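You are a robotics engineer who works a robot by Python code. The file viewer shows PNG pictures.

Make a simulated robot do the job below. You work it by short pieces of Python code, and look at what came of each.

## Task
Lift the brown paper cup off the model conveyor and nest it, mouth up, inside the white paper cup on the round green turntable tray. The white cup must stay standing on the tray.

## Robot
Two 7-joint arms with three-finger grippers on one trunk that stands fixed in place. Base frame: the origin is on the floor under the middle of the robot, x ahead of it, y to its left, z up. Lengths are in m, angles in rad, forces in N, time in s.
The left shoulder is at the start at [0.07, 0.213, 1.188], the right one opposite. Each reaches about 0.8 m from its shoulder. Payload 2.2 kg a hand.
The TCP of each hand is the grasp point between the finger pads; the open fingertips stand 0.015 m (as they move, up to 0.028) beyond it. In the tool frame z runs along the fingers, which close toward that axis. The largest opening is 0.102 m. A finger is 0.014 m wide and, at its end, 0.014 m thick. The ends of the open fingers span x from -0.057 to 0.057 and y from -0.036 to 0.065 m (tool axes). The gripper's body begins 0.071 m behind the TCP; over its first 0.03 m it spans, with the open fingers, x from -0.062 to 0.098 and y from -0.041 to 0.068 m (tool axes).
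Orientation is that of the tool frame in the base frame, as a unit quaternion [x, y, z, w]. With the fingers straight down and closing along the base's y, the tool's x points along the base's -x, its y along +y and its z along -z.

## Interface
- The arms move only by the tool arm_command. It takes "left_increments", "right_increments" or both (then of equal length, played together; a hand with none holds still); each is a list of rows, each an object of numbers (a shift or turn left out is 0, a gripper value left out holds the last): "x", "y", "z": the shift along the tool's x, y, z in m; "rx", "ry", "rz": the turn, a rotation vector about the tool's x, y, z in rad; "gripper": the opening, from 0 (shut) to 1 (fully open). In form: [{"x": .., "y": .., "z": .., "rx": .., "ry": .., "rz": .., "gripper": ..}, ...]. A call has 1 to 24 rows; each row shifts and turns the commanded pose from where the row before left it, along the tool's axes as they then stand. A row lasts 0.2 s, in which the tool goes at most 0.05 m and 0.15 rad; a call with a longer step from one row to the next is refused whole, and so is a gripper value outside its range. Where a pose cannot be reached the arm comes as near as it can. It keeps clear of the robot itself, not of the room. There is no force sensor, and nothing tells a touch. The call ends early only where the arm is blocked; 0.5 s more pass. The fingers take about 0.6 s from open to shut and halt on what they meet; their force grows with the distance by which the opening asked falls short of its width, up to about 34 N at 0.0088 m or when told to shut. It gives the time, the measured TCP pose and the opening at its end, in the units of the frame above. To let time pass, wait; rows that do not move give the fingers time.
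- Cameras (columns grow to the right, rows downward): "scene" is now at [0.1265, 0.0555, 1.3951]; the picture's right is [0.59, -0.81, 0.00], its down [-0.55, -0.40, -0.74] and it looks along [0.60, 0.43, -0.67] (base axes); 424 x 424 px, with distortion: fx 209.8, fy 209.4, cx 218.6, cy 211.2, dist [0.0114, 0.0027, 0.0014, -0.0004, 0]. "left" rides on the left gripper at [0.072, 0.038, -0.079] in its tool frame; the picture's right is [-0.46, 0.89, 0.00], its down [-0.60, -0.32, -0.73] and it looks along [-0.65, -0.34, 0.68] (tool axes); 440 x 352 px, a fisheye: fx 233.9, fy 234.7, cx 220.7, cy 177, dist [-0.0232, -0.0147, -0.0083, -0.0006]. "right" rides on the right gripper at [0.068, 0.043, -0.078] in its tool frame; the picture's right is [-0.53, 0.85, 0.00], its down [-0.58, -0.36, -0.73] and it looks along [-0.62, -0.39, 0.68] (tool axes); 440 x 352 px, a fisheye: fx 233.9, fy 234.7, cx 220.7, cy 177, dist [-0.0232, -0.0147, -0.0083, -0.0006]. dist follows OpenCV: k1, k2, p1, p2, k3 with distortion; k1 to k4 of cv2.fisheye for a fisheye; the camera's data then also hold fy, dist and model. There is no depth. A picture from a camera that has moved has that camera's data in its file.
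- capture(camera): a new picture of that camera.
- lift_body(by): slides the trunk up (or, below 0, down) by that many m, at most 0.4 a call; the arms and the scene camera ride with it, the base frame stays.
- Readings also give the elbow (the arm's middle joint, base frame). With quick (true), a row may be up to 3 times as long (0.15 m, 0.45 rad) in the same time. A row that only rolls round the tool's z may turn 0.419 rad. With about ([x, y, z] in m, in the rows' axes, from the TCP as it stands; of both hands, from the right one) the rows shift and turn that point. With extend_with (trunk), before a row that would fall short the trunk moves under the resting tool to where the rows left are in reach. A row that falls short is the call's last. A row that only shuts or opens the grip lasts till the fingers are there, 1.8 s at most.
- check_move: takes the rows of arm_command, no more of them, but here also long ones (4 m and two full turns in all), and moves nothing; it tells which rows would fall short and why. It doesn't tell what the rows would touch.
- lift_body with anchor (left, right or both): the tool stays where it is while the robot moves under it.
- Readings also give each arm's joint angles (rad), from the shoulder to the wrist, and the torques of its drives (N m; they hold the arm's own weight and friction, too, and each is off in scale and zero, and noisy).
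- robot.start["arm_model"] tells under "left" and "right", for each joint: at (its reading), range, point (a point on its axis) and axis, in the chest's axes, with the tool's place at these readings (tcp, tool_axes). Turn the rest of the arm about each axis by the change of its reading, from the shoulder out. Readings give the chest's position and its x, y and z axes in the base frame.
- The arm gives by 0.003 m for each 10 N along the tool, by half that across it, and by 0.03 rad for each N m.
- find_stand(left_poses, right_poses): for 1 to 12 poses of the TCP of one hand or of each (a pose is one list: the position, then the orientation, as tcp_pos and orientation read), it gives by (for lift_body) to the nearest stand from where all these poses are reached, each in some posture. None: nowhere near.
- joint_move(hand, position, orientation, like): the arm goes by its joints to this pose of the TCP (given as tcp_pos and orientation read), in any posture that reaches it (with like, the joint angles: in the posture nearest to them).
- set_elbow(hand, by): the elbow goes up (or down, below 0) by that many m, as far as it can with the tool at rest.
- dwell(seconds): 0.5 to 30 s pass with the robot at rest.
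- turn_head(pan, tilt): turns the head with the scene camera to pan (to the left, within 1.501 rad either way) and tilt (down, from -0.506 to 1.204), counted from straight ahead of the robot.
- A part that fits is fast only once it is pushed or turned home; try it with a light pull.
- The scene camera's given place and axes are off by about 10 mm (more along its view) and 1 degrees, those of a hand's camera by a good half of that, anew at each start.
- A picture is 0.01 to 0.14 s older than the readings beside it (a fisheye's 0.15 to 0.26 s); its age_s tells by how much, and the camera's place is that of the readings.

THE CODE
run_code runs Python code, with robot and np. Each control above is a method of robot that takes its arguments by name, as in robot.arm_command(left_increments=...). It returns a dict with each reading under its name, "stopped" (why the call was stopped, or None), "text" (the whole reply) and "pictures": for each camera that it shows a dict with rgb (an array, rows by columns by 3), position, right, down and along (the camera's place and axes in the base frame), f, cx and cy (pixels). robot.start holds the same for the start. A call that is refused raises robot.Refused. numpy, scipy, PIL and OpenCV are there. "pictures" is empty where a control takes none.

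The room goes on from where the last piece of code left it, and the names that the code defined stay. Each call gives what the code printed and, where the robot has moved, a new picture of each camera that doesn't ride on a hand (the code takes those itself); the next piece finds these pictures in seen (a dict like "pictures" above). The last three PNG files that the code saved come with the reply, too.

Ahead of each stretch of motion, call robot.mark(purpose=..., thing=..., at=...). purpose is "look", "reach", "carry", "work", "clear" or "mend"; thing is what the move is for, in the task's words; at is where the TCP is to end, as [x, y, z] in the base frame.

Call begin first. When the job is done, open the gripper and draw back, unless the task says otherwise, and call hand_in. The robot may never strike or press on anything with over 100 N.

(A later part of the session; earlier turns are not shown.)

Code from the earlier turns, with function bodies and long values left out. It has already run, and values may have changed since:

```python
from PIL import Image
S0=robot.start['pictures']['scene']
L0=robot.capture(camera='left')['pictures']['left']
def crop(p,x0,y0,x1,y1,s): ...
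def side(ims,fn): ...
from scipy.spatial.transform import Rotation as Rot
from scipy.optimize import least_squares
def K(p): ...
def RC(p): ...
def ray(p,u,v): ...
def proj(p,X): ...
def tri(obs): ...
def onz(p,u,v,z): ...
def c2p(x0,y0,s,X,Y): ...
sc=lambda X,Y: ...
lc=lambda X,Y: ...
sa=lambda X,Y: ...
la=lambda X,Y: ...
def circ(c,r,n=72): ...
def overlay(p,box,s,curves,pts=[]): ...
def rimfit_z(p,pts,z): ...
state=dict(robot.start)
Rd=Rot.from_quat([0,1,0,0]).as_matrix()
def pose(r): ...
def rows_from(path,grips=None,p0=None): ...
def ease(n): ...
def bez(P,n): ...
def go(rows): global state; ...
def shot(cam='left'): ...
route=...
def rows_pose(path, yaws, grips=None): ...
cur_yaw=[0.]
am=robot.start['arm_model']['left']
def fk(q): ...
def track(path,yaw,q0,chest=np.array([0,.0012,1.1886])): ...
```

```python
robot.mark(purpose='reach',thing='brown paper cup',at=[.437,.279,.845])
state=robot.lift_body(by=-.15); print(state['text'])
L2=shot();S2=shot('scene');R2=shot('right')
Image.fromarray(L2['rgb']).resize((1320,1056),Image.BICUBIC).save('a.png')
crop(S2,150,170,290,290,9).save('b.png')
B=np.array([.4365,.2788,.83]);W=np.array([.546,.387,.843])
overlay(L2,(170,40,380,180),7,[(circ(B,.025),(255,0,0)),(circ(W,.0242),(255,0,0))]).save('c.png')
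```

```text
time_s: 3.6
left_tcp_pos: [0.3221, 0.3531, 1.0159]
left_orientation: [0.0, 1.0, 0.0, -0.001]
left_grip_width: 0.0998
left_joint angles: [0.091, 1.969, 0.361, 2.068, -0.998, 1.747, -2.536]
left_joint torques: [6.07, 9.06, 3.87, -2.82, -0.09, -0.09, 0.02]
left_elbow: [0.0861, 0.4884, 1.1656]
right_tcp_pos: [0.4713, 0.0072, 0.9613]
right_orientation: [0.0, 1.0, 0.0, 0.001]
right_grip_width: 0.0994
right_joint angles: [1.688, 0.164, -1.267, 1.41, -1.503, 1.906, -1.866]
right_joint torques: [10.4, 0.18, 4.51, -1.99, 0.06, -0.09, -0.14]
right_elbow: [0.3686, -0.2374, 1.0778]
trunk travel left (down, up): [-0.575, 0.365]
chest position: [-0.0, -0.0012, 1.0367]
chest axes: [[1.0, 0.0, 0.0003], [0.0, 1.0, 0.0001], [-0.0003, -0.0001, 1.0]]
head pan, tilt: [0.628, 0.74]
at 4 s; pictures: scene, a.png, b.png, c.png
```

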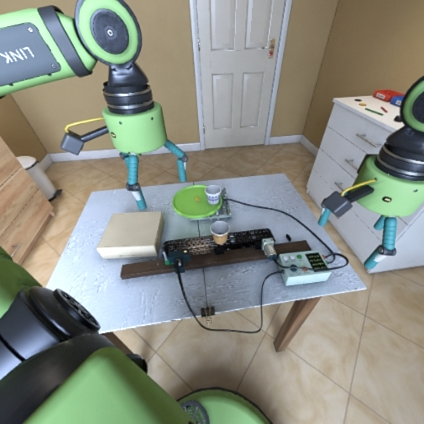

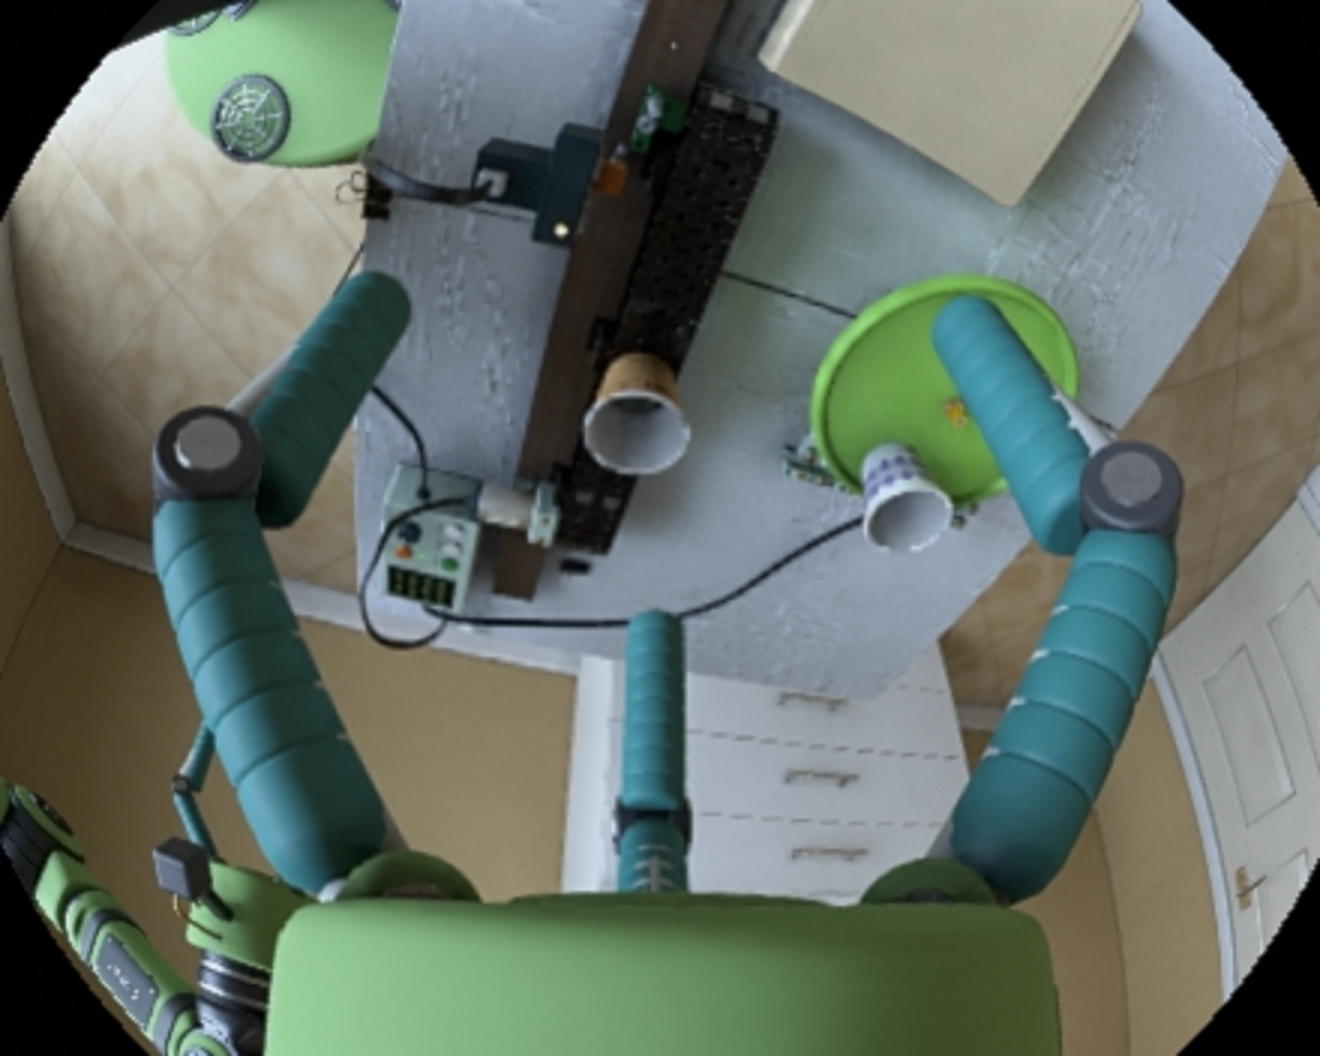

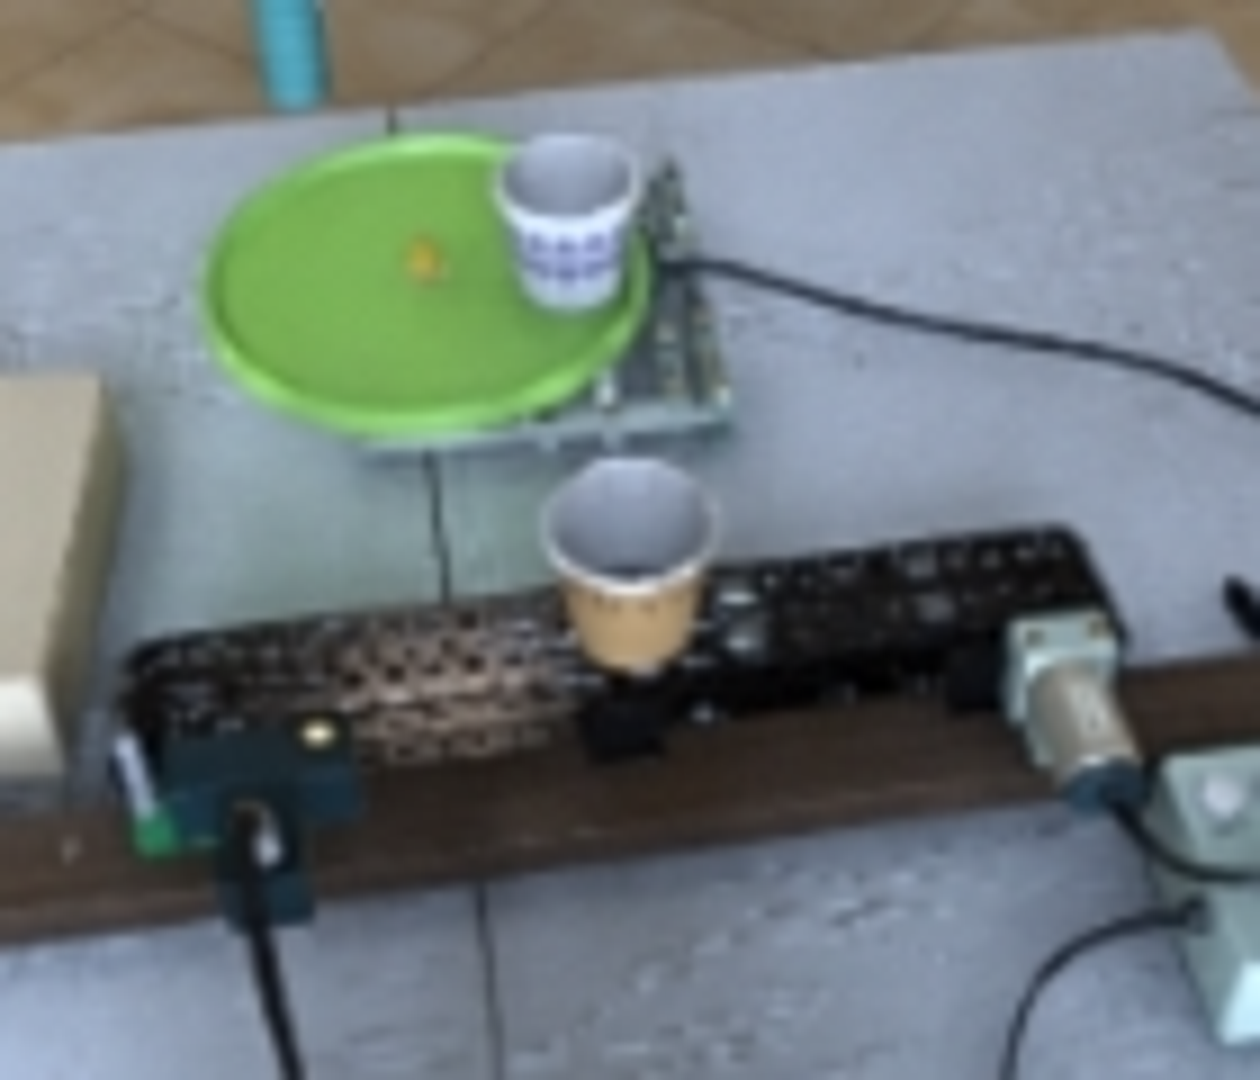

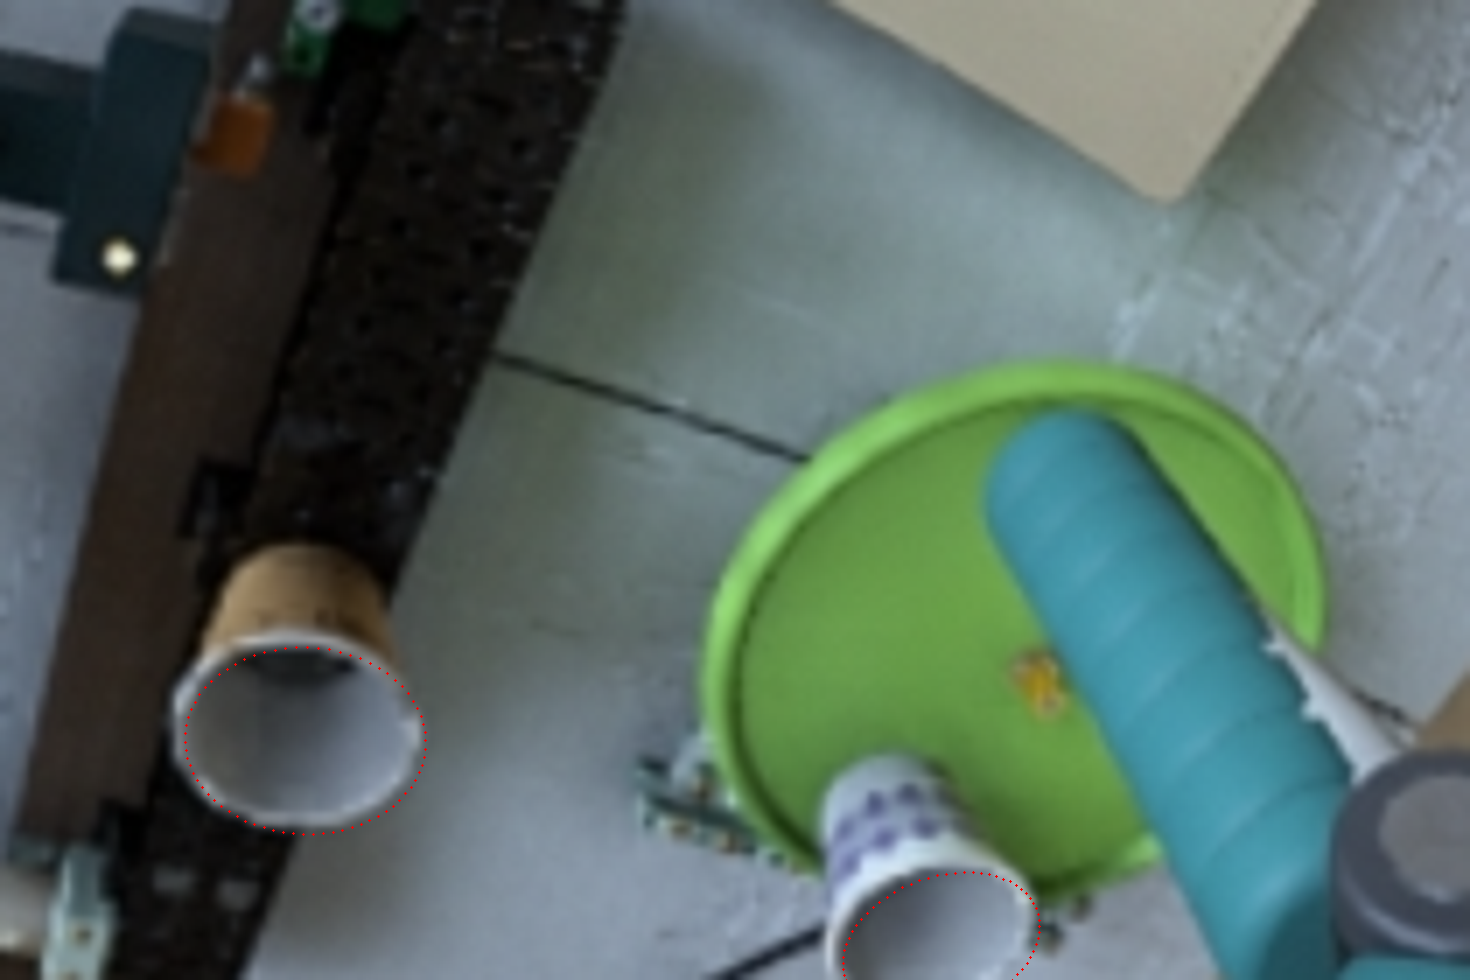

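```python
p0=np.array(state['left_tcp_pos']); tgt=np.array([.435,.279,.900])
n=10
path=bez([p0,[.425,.286,.975],tgt],n)
yaws=.4*ease(n); grips=1-.25*ease(n)
r=go(rows_pose(path,yaws,grips)); cur_yaw[0]=.4
L3=shot();S3=shot('scene');st3=dict(state)
overlay(L3,(0,0,440,352),3,[(circ(B,.025),(255,0,0)),(circ(W,.0242),(255,0,0))]).save('a.png')
crop(S3,150,140,290,260,9).save('b.png')
```

```text
{'stopped': None, 'time_s': 6.2, 'left_tcp_pos': [0.434, 0.28, 0.9004], 'left_orientation': [-0.2, 0.98, 0.0, 0.0], 'left_grip_width': 0.0742, 'left_joint angles': [-0.571, 2.354, 0.478, 1.93, -1.014, 1.157, -2.093], 'left_joint torques': [11.61, 5.21, 3.82, -2.98, -0.08, -0.08, -0.01], 'left_elbow': [0.2125, 0.4158, 1.2126], 'chest position': [-0.0, -0.001, 1.037]}
at 6 s; pictures: scene, a.png, b.png
```

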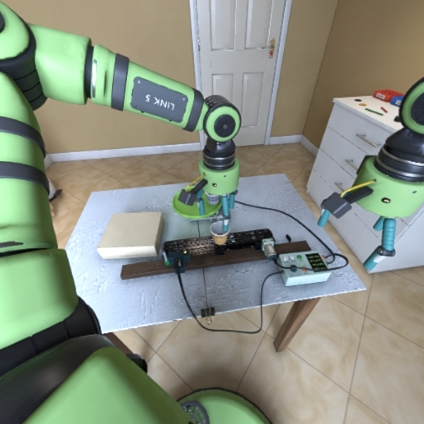

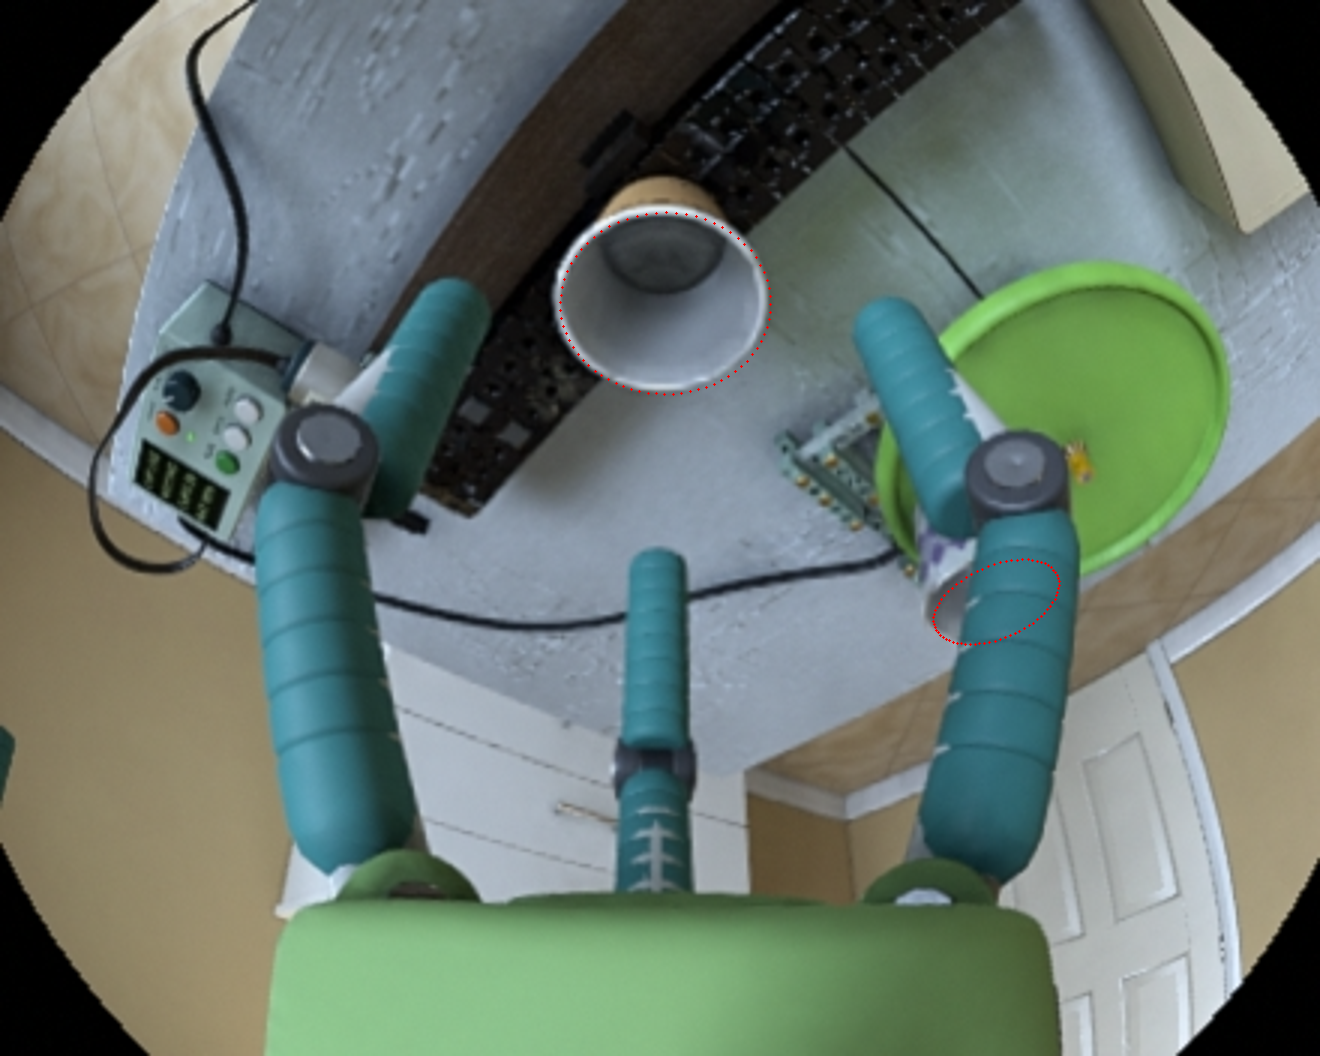

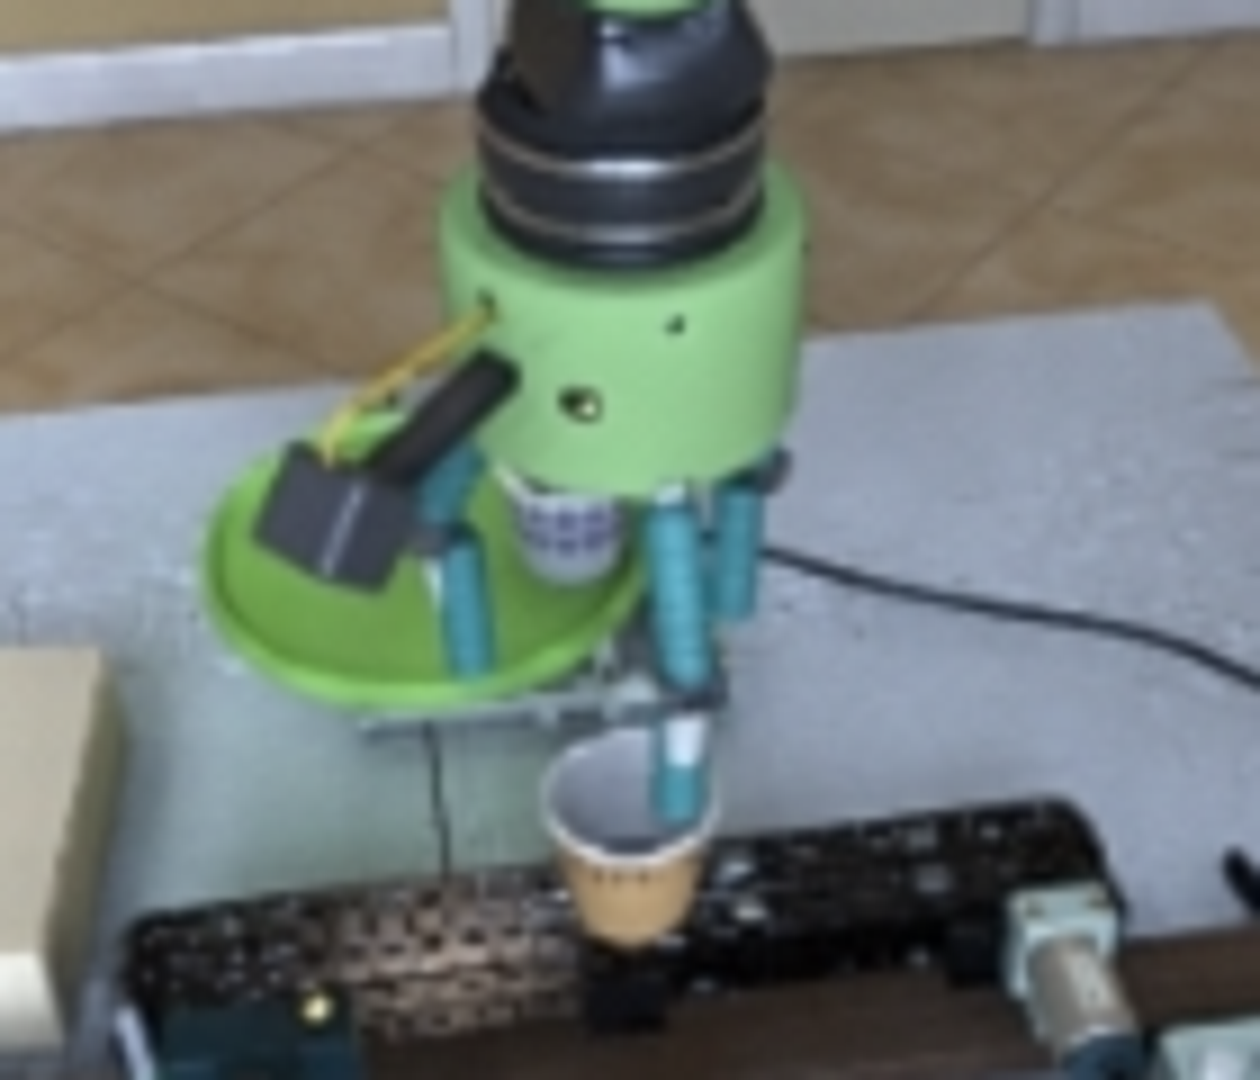

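```python
CT=dict(L0); 
p_,R_=pose(robot.start)
camT=R_.T@(L0['position']-p_); camR=R_.T@RC(L0); print(camT,camR)
p_,R_=pose(st3); print(R_.T@(L3['position']-p_),R_.T@RC(L3))
def toolcam(p,e=np.zeros(6)):
    q=dict(p); R=Rot.from_rotvec(e[3:]).as_matrix()@camR
    q.update(position=camT+e[:3],right=R[:,0],down=R[:,1],along=R[:,2]); return q
def fcurves(w,zt):
    out=[]
    for a in np.radians([90,210,330]):
        c=(w/2+.007)*np.array([np.cos(a),np.sin(a)])
        for z in [zt,zt-.015,zt-.03]: out.append((circ([c[0],c[1],z],.007,40),(255,0,0)))
    return out
overlay(toolcam(L2),(60,70,390,290),4,fcurves(.0998,.015)).save('a.png')
overlay(toolcam(L3),(60,70,390,290),4,fcurves(.0742,.023)).save('b.png')
```

```text
[ 0.07076006  0.0366     -0.07995864] [[-4.64444999e-01 -6.03314510e-01 -6.48307369e-01]
 [ 8.85601741e-01 -3.16923917e-01 -3.39512573e-01]
 [-6.31249633e-04 -7.31827052e-01  6.81490109e-01]]
[ 0.07030248  0.03526785 -0.0772    ] [[-4.65370449e-01 -6.03635364e-01 -6.47344338e-01]
 [ 8.85116007e-01 -3.17380125e-01 -3.40352040e-01]
 [-5.69954564e-06 -7.31364617e-01  6.81986654e-01]]
at 6 s; pictures: a.png, b.png
```

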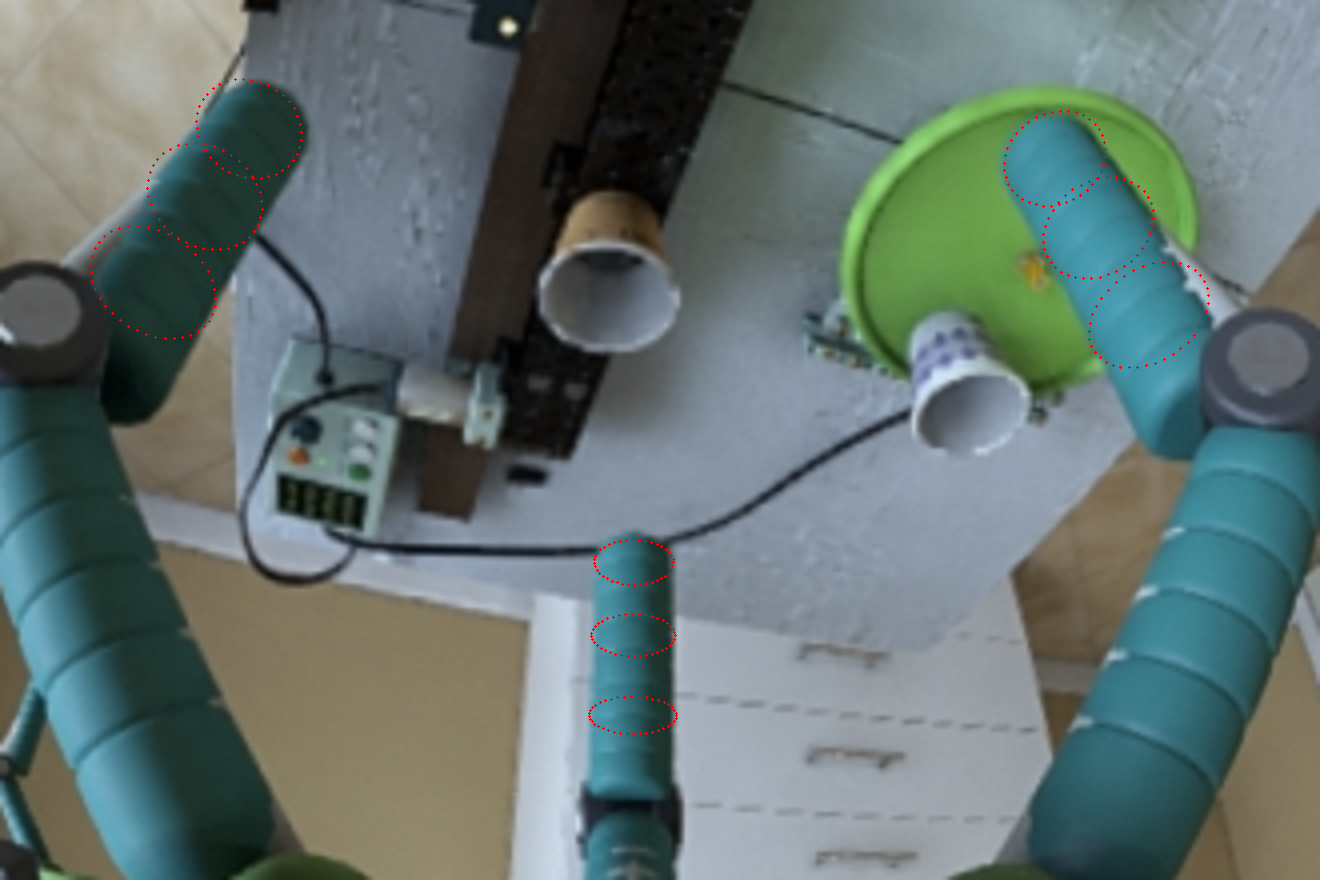

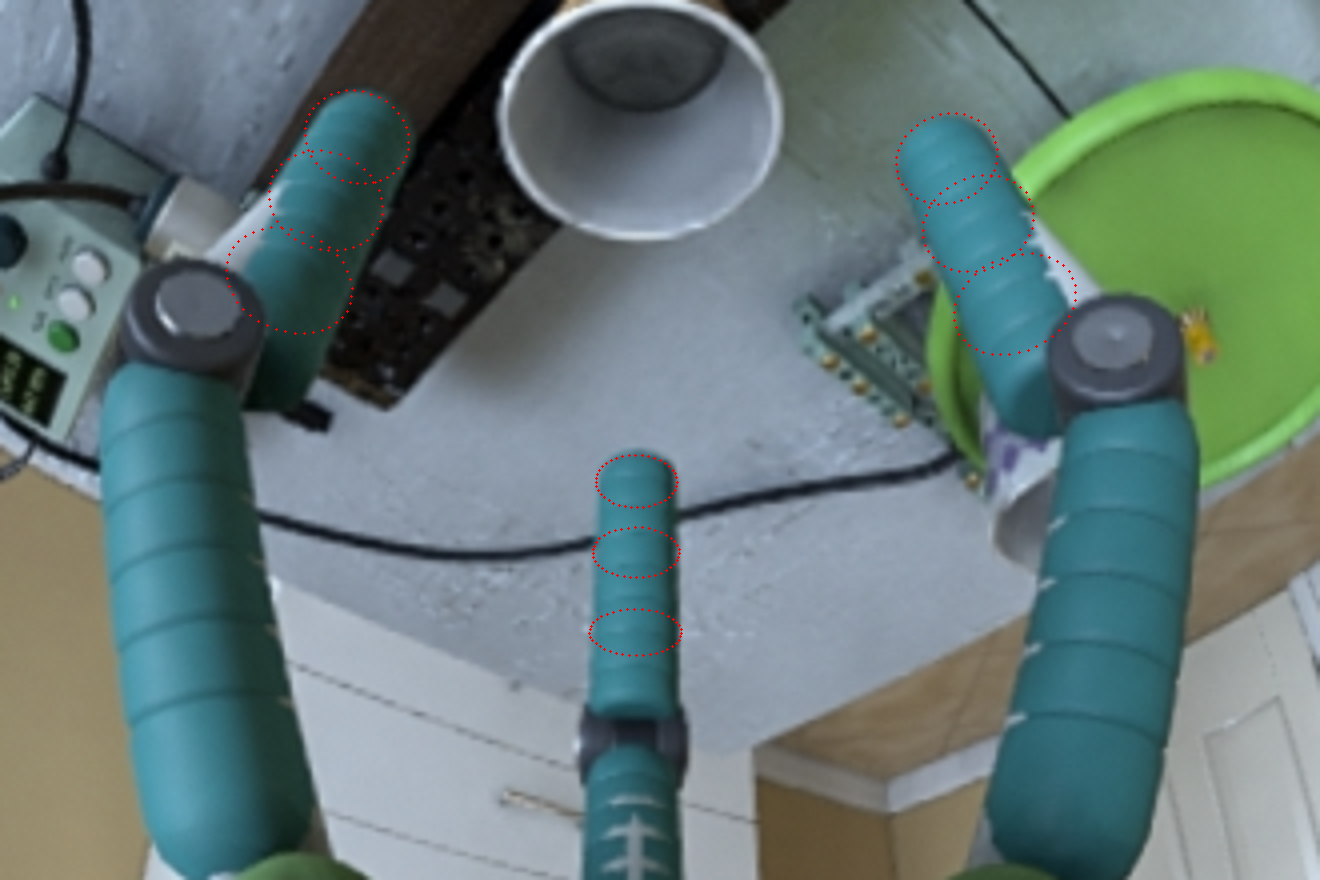

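```python
from scipy.ndimage import map_coordinates
def gray(p): return p['rgb'].astype(float).min(2)
def ridge(p,c,r,half=2.5,n=60,mask=None):
    C=circ(c,r,n);q=proj(p,C);t=np.roll(q,-1,0)-np.roll(q,1,0);nn=np.c_[t[:,1],-t[:,0]];nn/=np.linalg.norm(nn,axis=1)[:,None]
    s=np.linspace(-half,half,41);g=gray(p);out=[]
    for i,(a,b) in enumerate(zip(q,nn)):
        P=a+s[:,None]*b; v=map_coordinates(g,[P[:,1],P[:,0]],order=3);k=v.argmax()
        if 2<k<38 and v[k]-max(v[0],v[-1])>10: out.append(P[k])
    return np.array(out)
def fitrim(obs,x0):
    def res(x):
        o=[]
        for p,pts in obs:
            X=np.array([onz(p,u,v,x[2]) for u,v in pts]); d=np.linalg.norm(X-p['position'],axis=1)
            o.append((np.hypot(X[:,0]-x[0],X[:,1]-x[1])-x[3])/d*p['f'])
        return np.concatenate(o)
    f=least_squares(res,x0,loss='soft_l1',f_scale=.5); return f.x,np.std(f.fun)
x=np.array([.4355,.2788,.829,.025])
for it in range(2):
    ob=[(p,ridge(p,x[:3],x[3],3)) for p in (L0,L2,L3)]
    x,s=fitrim(ob,x);print(x,s,[len(o[1]) for o in ob])
for z in [.826,.83,.834]:
    print(z,[rimfit_z(p,pts,z)[0].round(4) for p,pts in ob])
xb=x
x=np.array([.545,.386,.841,.0242])
for it in range(2):
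    obw=[(p,ridge(p,x[:3],x[3],3)) for p in (L0,L2)]
    x,s=fitrim(obw,x);print(x,s,[len(o[1]) for o in obw])
xw=x
# bottoms
def cup(x,h,rb): return [(circ(x[:3],x[3]),(255,0,0)),(circ([x[0],x[1],x[2]-h],rb),(0,255,0))]
side([overlay(L3,(175,45,265,140),7,cup(xb,.05,.0175)),overlay(L2,(185,105,240,165),12,cup(xb,.05,.0175))],'a.png')
side([overlay(L2,(275,135,330,195),12,cup(xw,.05,.0175)),overlay(L0,(262,95,312,145),14,cup(xw,.05,.0175))],'b.png')
```

```text
[0.43739956 0.27738552 0.82485276 0.02504089] 0.585798677520409 [57, 49, 51]
[0.43725741 0.27735864 0.82504535 0.02497481] 0.607037487890457 [57, 55, 60]
0.826 [array([0.438 , 0.2781, 0.0247]), array([0.4351, 0.2768, 0.0245]), array([0.4368, 0.2775, 0.0249])]
0.83 [array([0.4362, 0.2791, 0.0245]), array([0.4323, 0.2785, 0.0242]), array([0.4347, 0.2777, 0.0242])]
0.834 [array([0.4344, 0.2802, 0.0242]), array([0.4296, 0.2802, 0.0238]), array([0.4325, 0.2779, 0.0236])]
[0.55392426 0.38486827 0.83099286 0.02542415] 0.4207485871742522 [43, 39]
[0.55460667 0.38474993 0.82997816 0.02565919] 0.47804636008438617 [41, 49]
at 6 s; pictures: a.png, b.png
```

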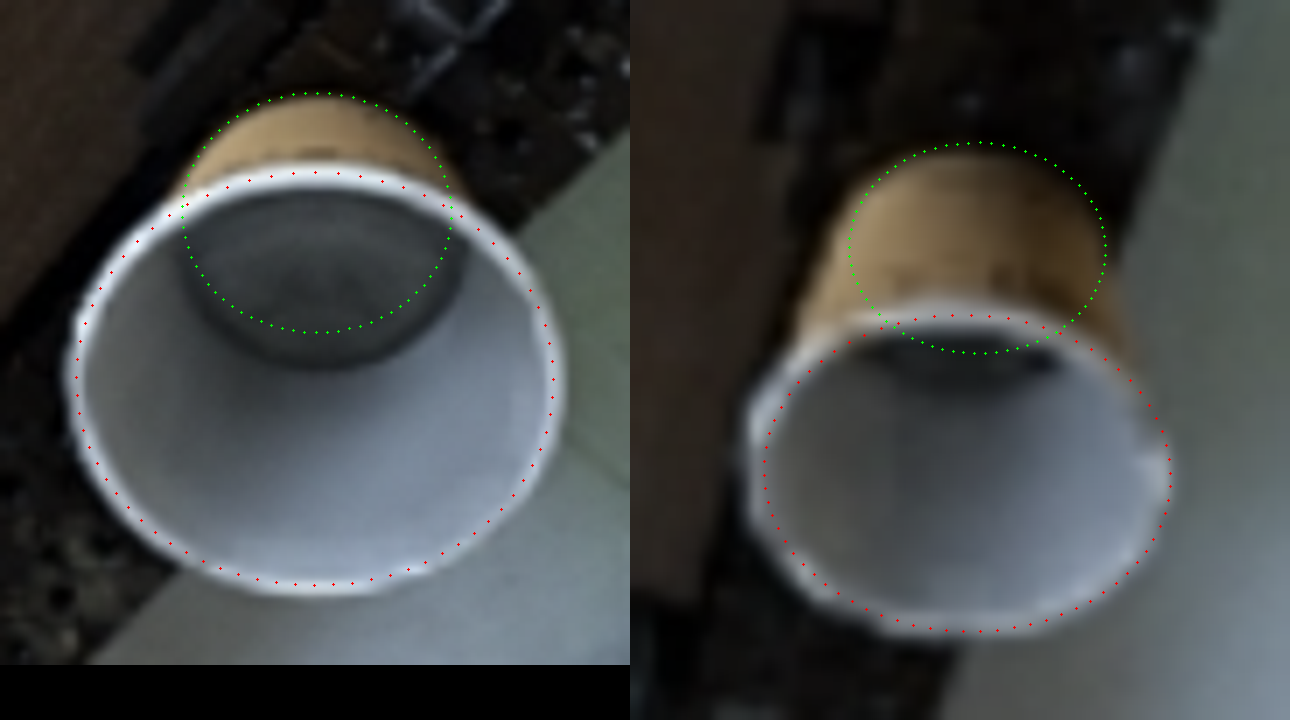

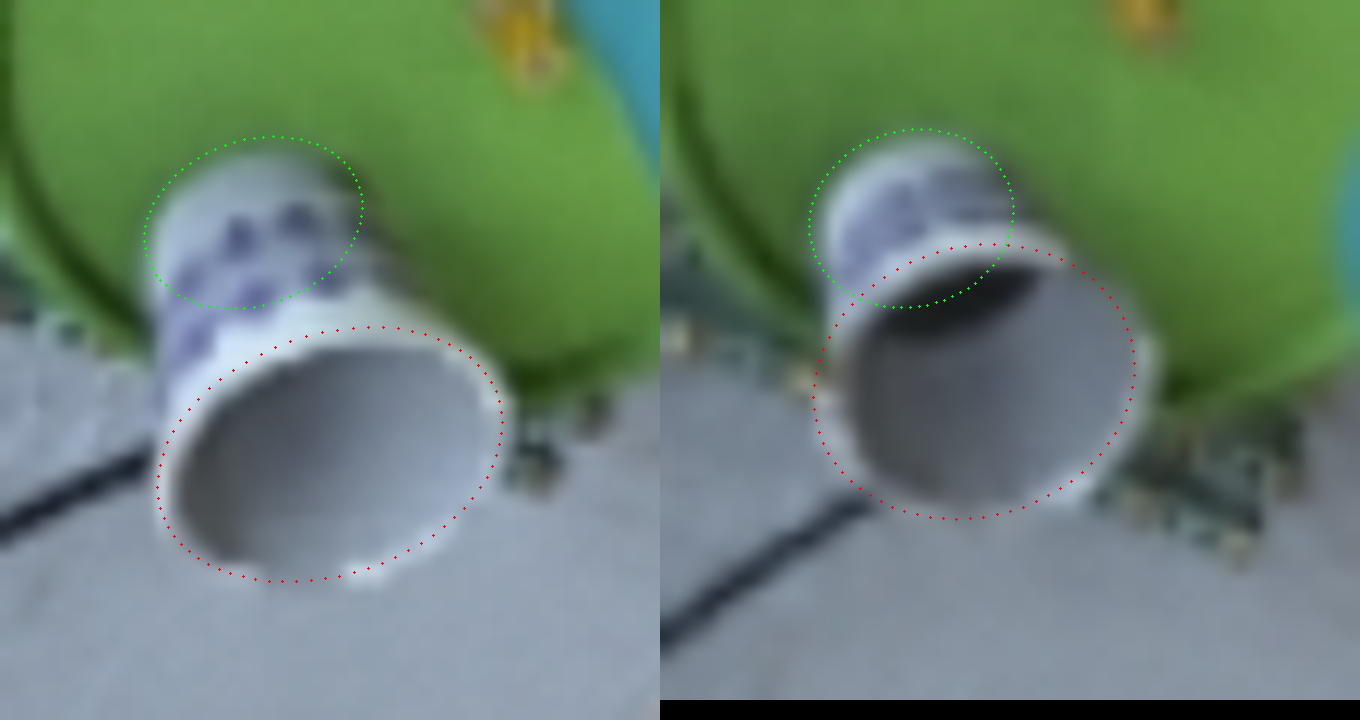

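```python
def basecam(p,pos,R):
    q=dict(p); M=R@camR; q.update(position=pos+R@camT,right=M[:,0],down=M[:,1],along=M[:,2]); return q
def Ryaw(y): return Rot.from_euler('z',y).as_matrix()@Rd
p3,R3=pose(st3)
L3c=basecam(L3,p3,R3); pts3=ob[2][1]
for z in [.824,.826,.828,.83,.832]: print(z,rimfit_z(L3c,pts3,z)[0].round(4))
# scene check
def fworld(pos,R,w,zt): return [((R@C.T).T+pos,col) for C,col in fcurves(w,zt)[::3]]
x=np.array([.436,.278,.828,.0247])
overlay(S3,(190,190,245,250),18,fworld(p3,R3,.0742,.0235)+cup(x,.05,.0175)).save('a.png')
```

```text
0.824 [0.4386 0.2785 0.0257]
0.826 [0.4375 0.2786 0.0254]
0.828 [0.4365 0.2787 0.025 ]
0.83 [0.4354 0.2788 0.0247]
0.832 [0.4343 0.2788 0.0244]
at 6 s; pictures: a.png
```

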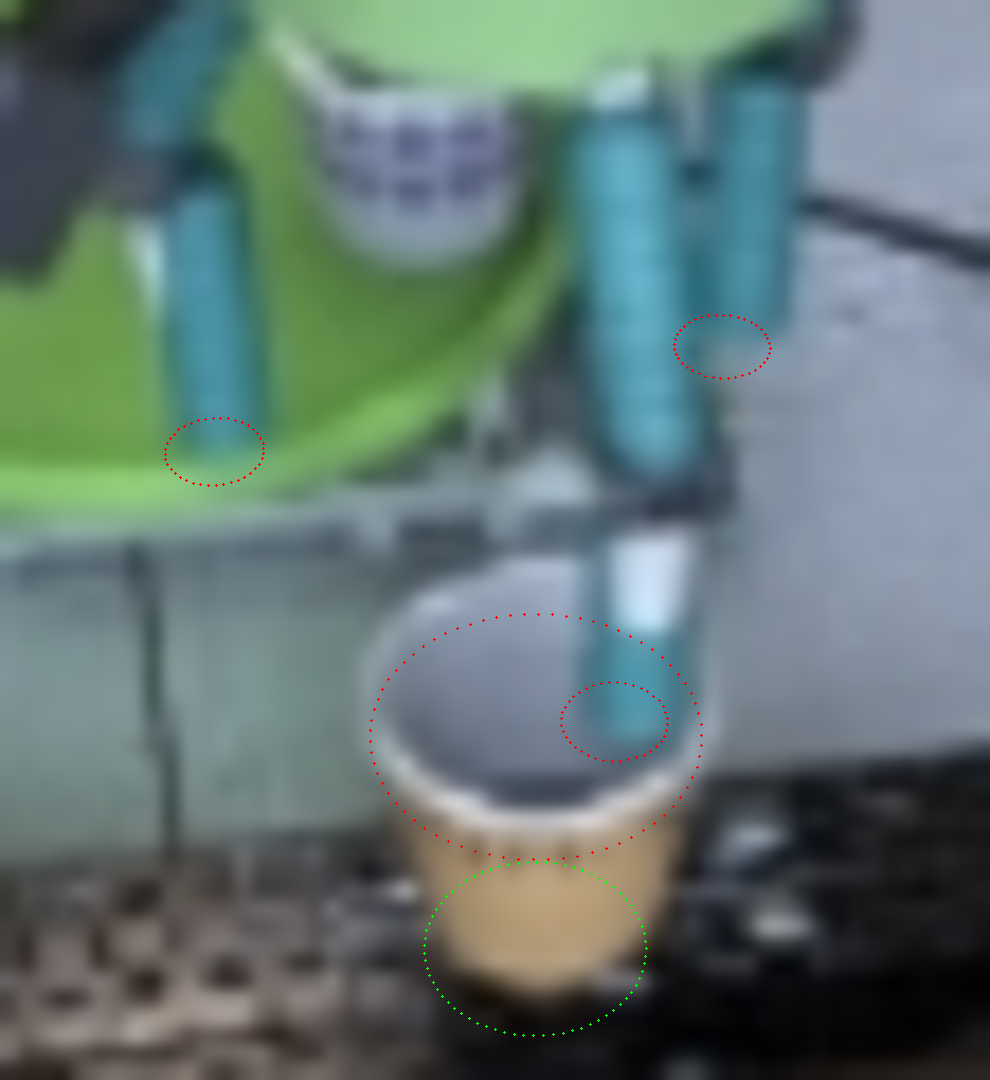

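```python
robot.mark(purpose='reach',thing='brown paper cup',at=[.436,.2787,.8465])
p0=np.array(state['left_tcp_pos']); tgt=np.array([.436,.2787,.8465]); n=5
r=go(rows_pose(bez([p0,tgt],n),[.4]*n,.75-.07*ease(n)))
L4=shot();S4=shot('scene');st4=dict(state)
p4,R4=pose(st4);L4c=basecam(L4,p4,R4)
print(R4.T@(L4['position']-p4))
overlay(L4c,(60,50,390,290),4,fworld(p4,R4,st4['left_grip_width'],.025)+cup([.436,.2787,.829,.0248],.05,.0175)).save('a.png')
crop(S4,180,180,260,260,12).save('b.png')
```

```text
{'stopped': None, 'time_s': 7.9, 'left_tcp_pos': [0.4368, 0.2766, 0.8451], 'left_orientation': [-0.2, 0.98, 0.001, 0.0], 'left_grip_width': 0.0678, 'left_joint angles': [-0.693, 2.374, 0.445, 1.955, -1.105, 1.014, -2.039], 'left_joint torques': [11.8, 4.89, 3.55, -2.67, 0.01, 0.07, -0.02], 'left_elbow': [0.2332, 0.4149, 1.1954], 'chest position': [-0.0, -0.0011, 1.037]}
[ 0.07199909  0.03876446 -0.077653  ]
at 8 s; pictures: scene, a.png, b.png
```

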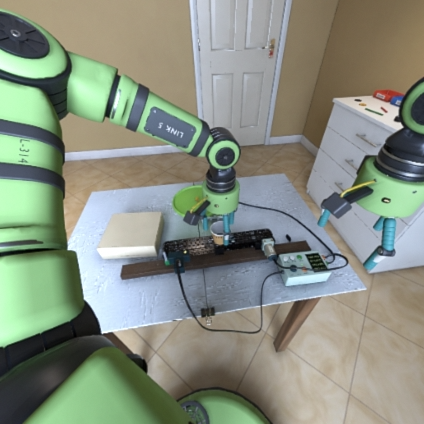

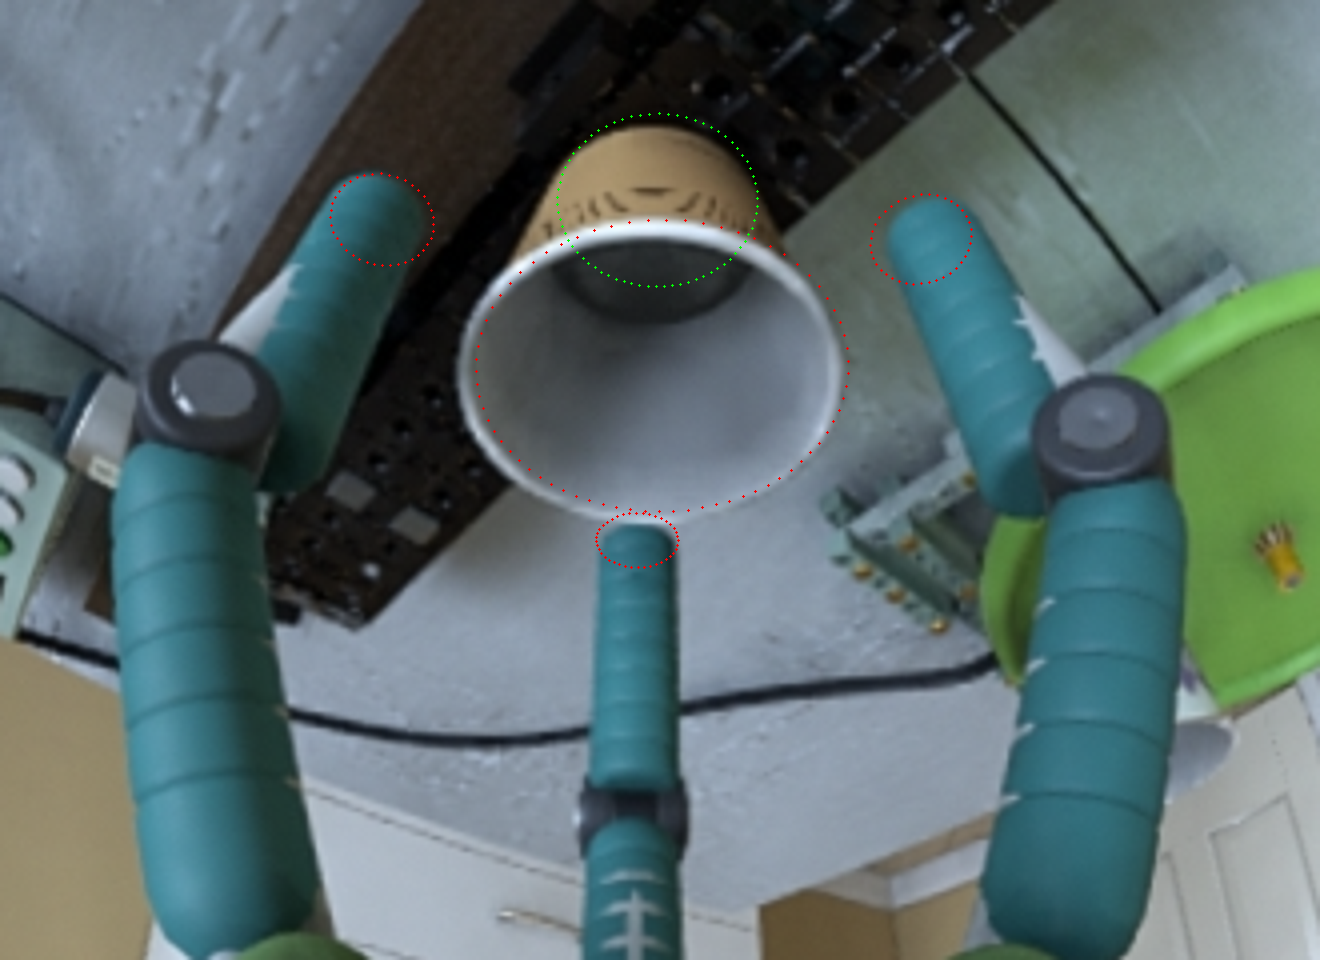

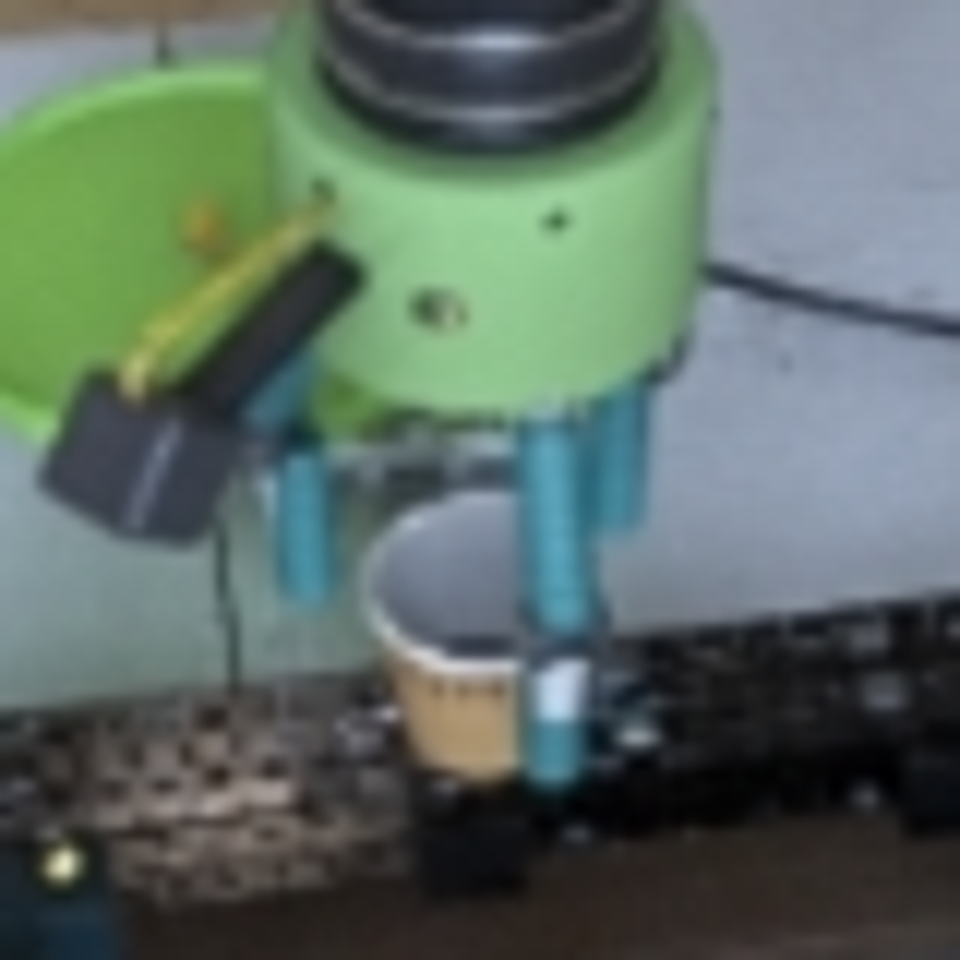

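```python
r=robot.capture(camera='left');L4=r['pictures']['left'];print(r['text'],L4['age_s'],L4['position'],r.get('left_grip_width'))
pA=np.array([.4345,.2785,.8995]); pB=pA+np.array([.002,-.0013,-.0539])
L3c=basecam(L3,pA,Ryaw(.4));L4c=basecam(L4,pB,Ryaw(.4))
x=np.array([.4370,.277,.829,.0248])
for it in range(3):
    o=[(p,ridge(p,x[:3],x[3],4 if it==0 else 3)) for p in (L3c,L4c)]
    x,s=fitrim(o,x);print(x,s,[len(a[1]) for a in o])
print('rel',x[:3]-pB)
for z in [.826,.828,.83,.832]: print(z,[rimfit_z(p,pts,z)[0].round(4) for p,pts in o])
overlay(L4c,(60,50,390,290),4,fworld(pB,Ryaw(.4),.0678,.025)+cup(x,.05,.0175)).save('a.png')
```

```text
taken 0.206 [0.3554 0.2839 0.9228] None
[0.43384496 0.2774991  0.83285868 0.02411301] 0.3778929058022365 [60, 60]
[0.43381969 0.27750488 0.83286899 0.02409858] 0.4020529189594232 [60, 58]
[0.43382379 0.27750372 0.83287037 0.02410241] 0.41583928160769124 [60, 58]
rel [-0.00267621  0.00030372 -0.01272963]
0.826 [array([0.4375, 0.2771, 0.0252]), array([0.4396, 0.2771, 0.0259])]
0.828 [array([0.4365, 0.2772, 0.0249]), array([0.4379, 0.2773, 0.0254])]
0.83 [array([0.4354, 0.2773, 0.0245]), array([0.4363, 0.2774, 0.0249])]
0.832 [array([0.4343, 0.2774, 0.0242]), array([0.4346, 0.2775, 0.0244])]
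at 8 s; pictures: a.png
```

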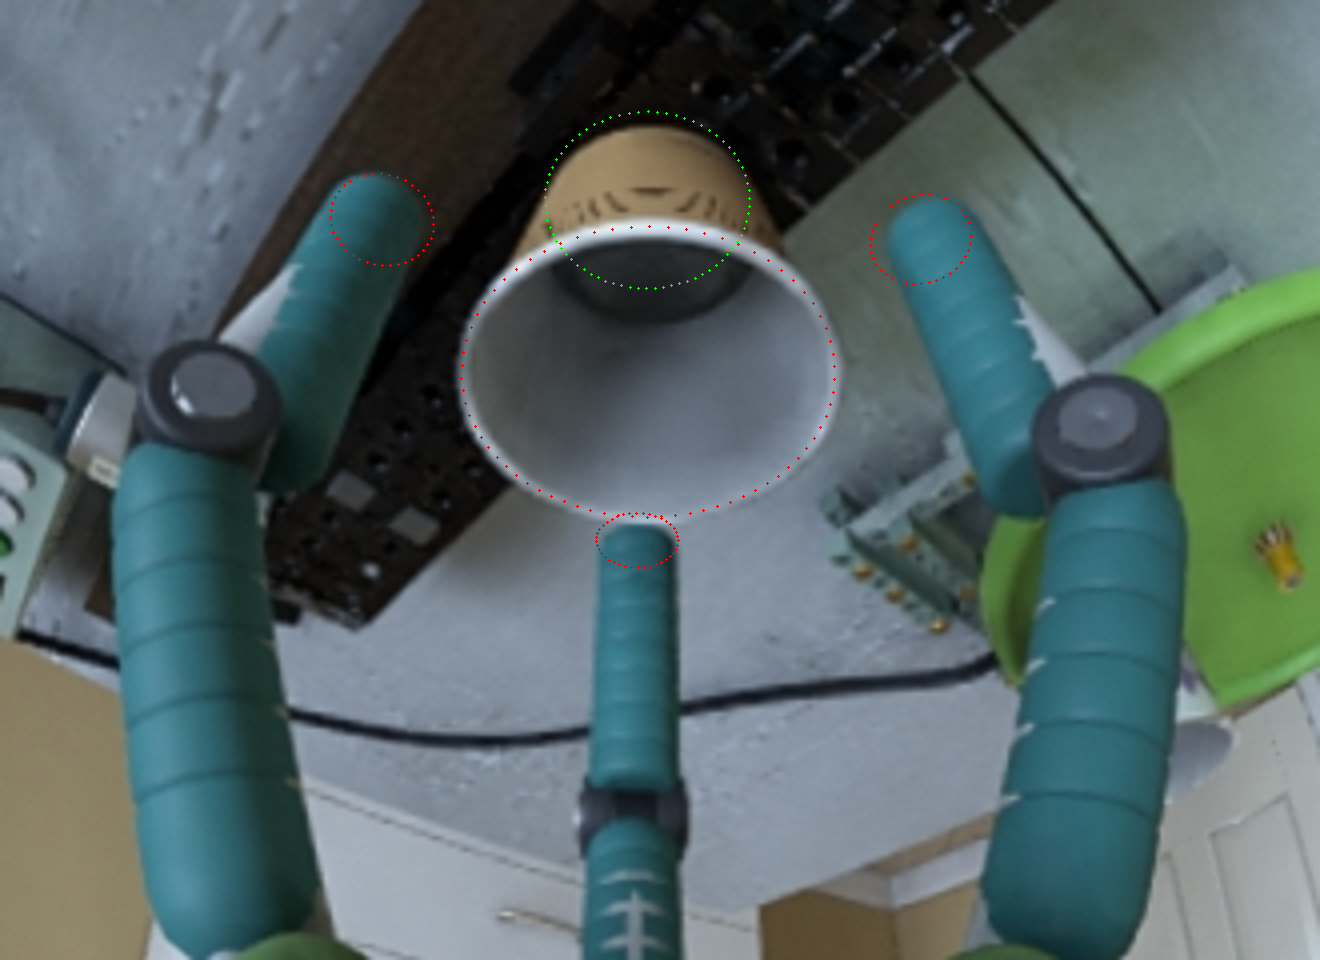

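```python
cmd=pB.copy()
def rows_cmd(path,grips=None):
    global cmd
    R=Ryaw(cur_yaw[0]);out=[]
    for i,q in enumerate(path):
        d=R.T@(q-cmd);cmd=np.array(q,float)
        row=dict(x=float(d[0]),y=float(d[1]),z=float(d[2]))
        if grips is not None and grips[i] is not None: row['gripper']=float(grips[i])
        out.append(row)
    return out
d=np.array([-.0018,.0003,.0025]);c0=cmd.copy()
robot.mark(purpose='reach',thing='brown paper cup',at=(c0+d).tolist())
r=go(rows_cmd([c0+.6*d,c0+d,c0+d,c0+d,c0+d,c0+d],[.61,.55,.51,.47,None,None]))
L5=shot();S5=shot('scene');st5=dict(state);p5=cmd.copy()
L5c=basecam(L5,cmd,Ryaw(.4))
xx=x.copy()
for it in range(2):
    pts5=ridge(L5c,xx[:3],xx[3],4)
    for z in [.83,.833]:
        f=rimfit_z(L5c,pts5,z)[0]; print(z,f,f[:2]-cmd[:2],z-cmd[2])
    xx=np.array([f[0],f[1],z,f[2]])
overlay(L5c,(110,50,340,230),6,fworld(cmd,Ryaw(.4),.05,.0275)+cup(xx,.047,.017)).save('a.png')
crop(S5,180,180,260,260,12).save('b.png')
```

```text
{'stopped': None, 'time_s': 9.6, 'left_tcp_pos': [0.4336, 0.2788, 0.8481], 'left_orientation': [-0.198, 0.98, 0.0, 0.001], 'left_grip_width': 0.047, 'left_joint angles': [-0.679, 2.367, 0.442, 1.963, -1.103, 1.023, -2.04], 'left_joint torques': [11.06, 4.51, 3.68, -2.89, -0.02, 0.05, -0.05], 'left_elbow': [0.2309, 0.4122, 1.1982], 'chest position': [-0.0001, -0.0012, 1.037]}
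0.83 [0.43731257 0.27700284 0.02432106] [ 0.00261257 -0.00049716] -0.018099999999999894
0.833 [0.43480265 0.27720637 0.02357699] [ 0.00010265 -0.00029363] -0.015099999999999891
0.83 [0.43731253 0.27698331 0.02429134] [ 0.00261253 -0.00051669] -0.018099999999999894
0.833 [0.43480262 0.27718744 0.02354817] [ 0.00010262 -0.00031256] -0.015099999999999891
at 10 s; pictures: scene, a.png, b.png
```

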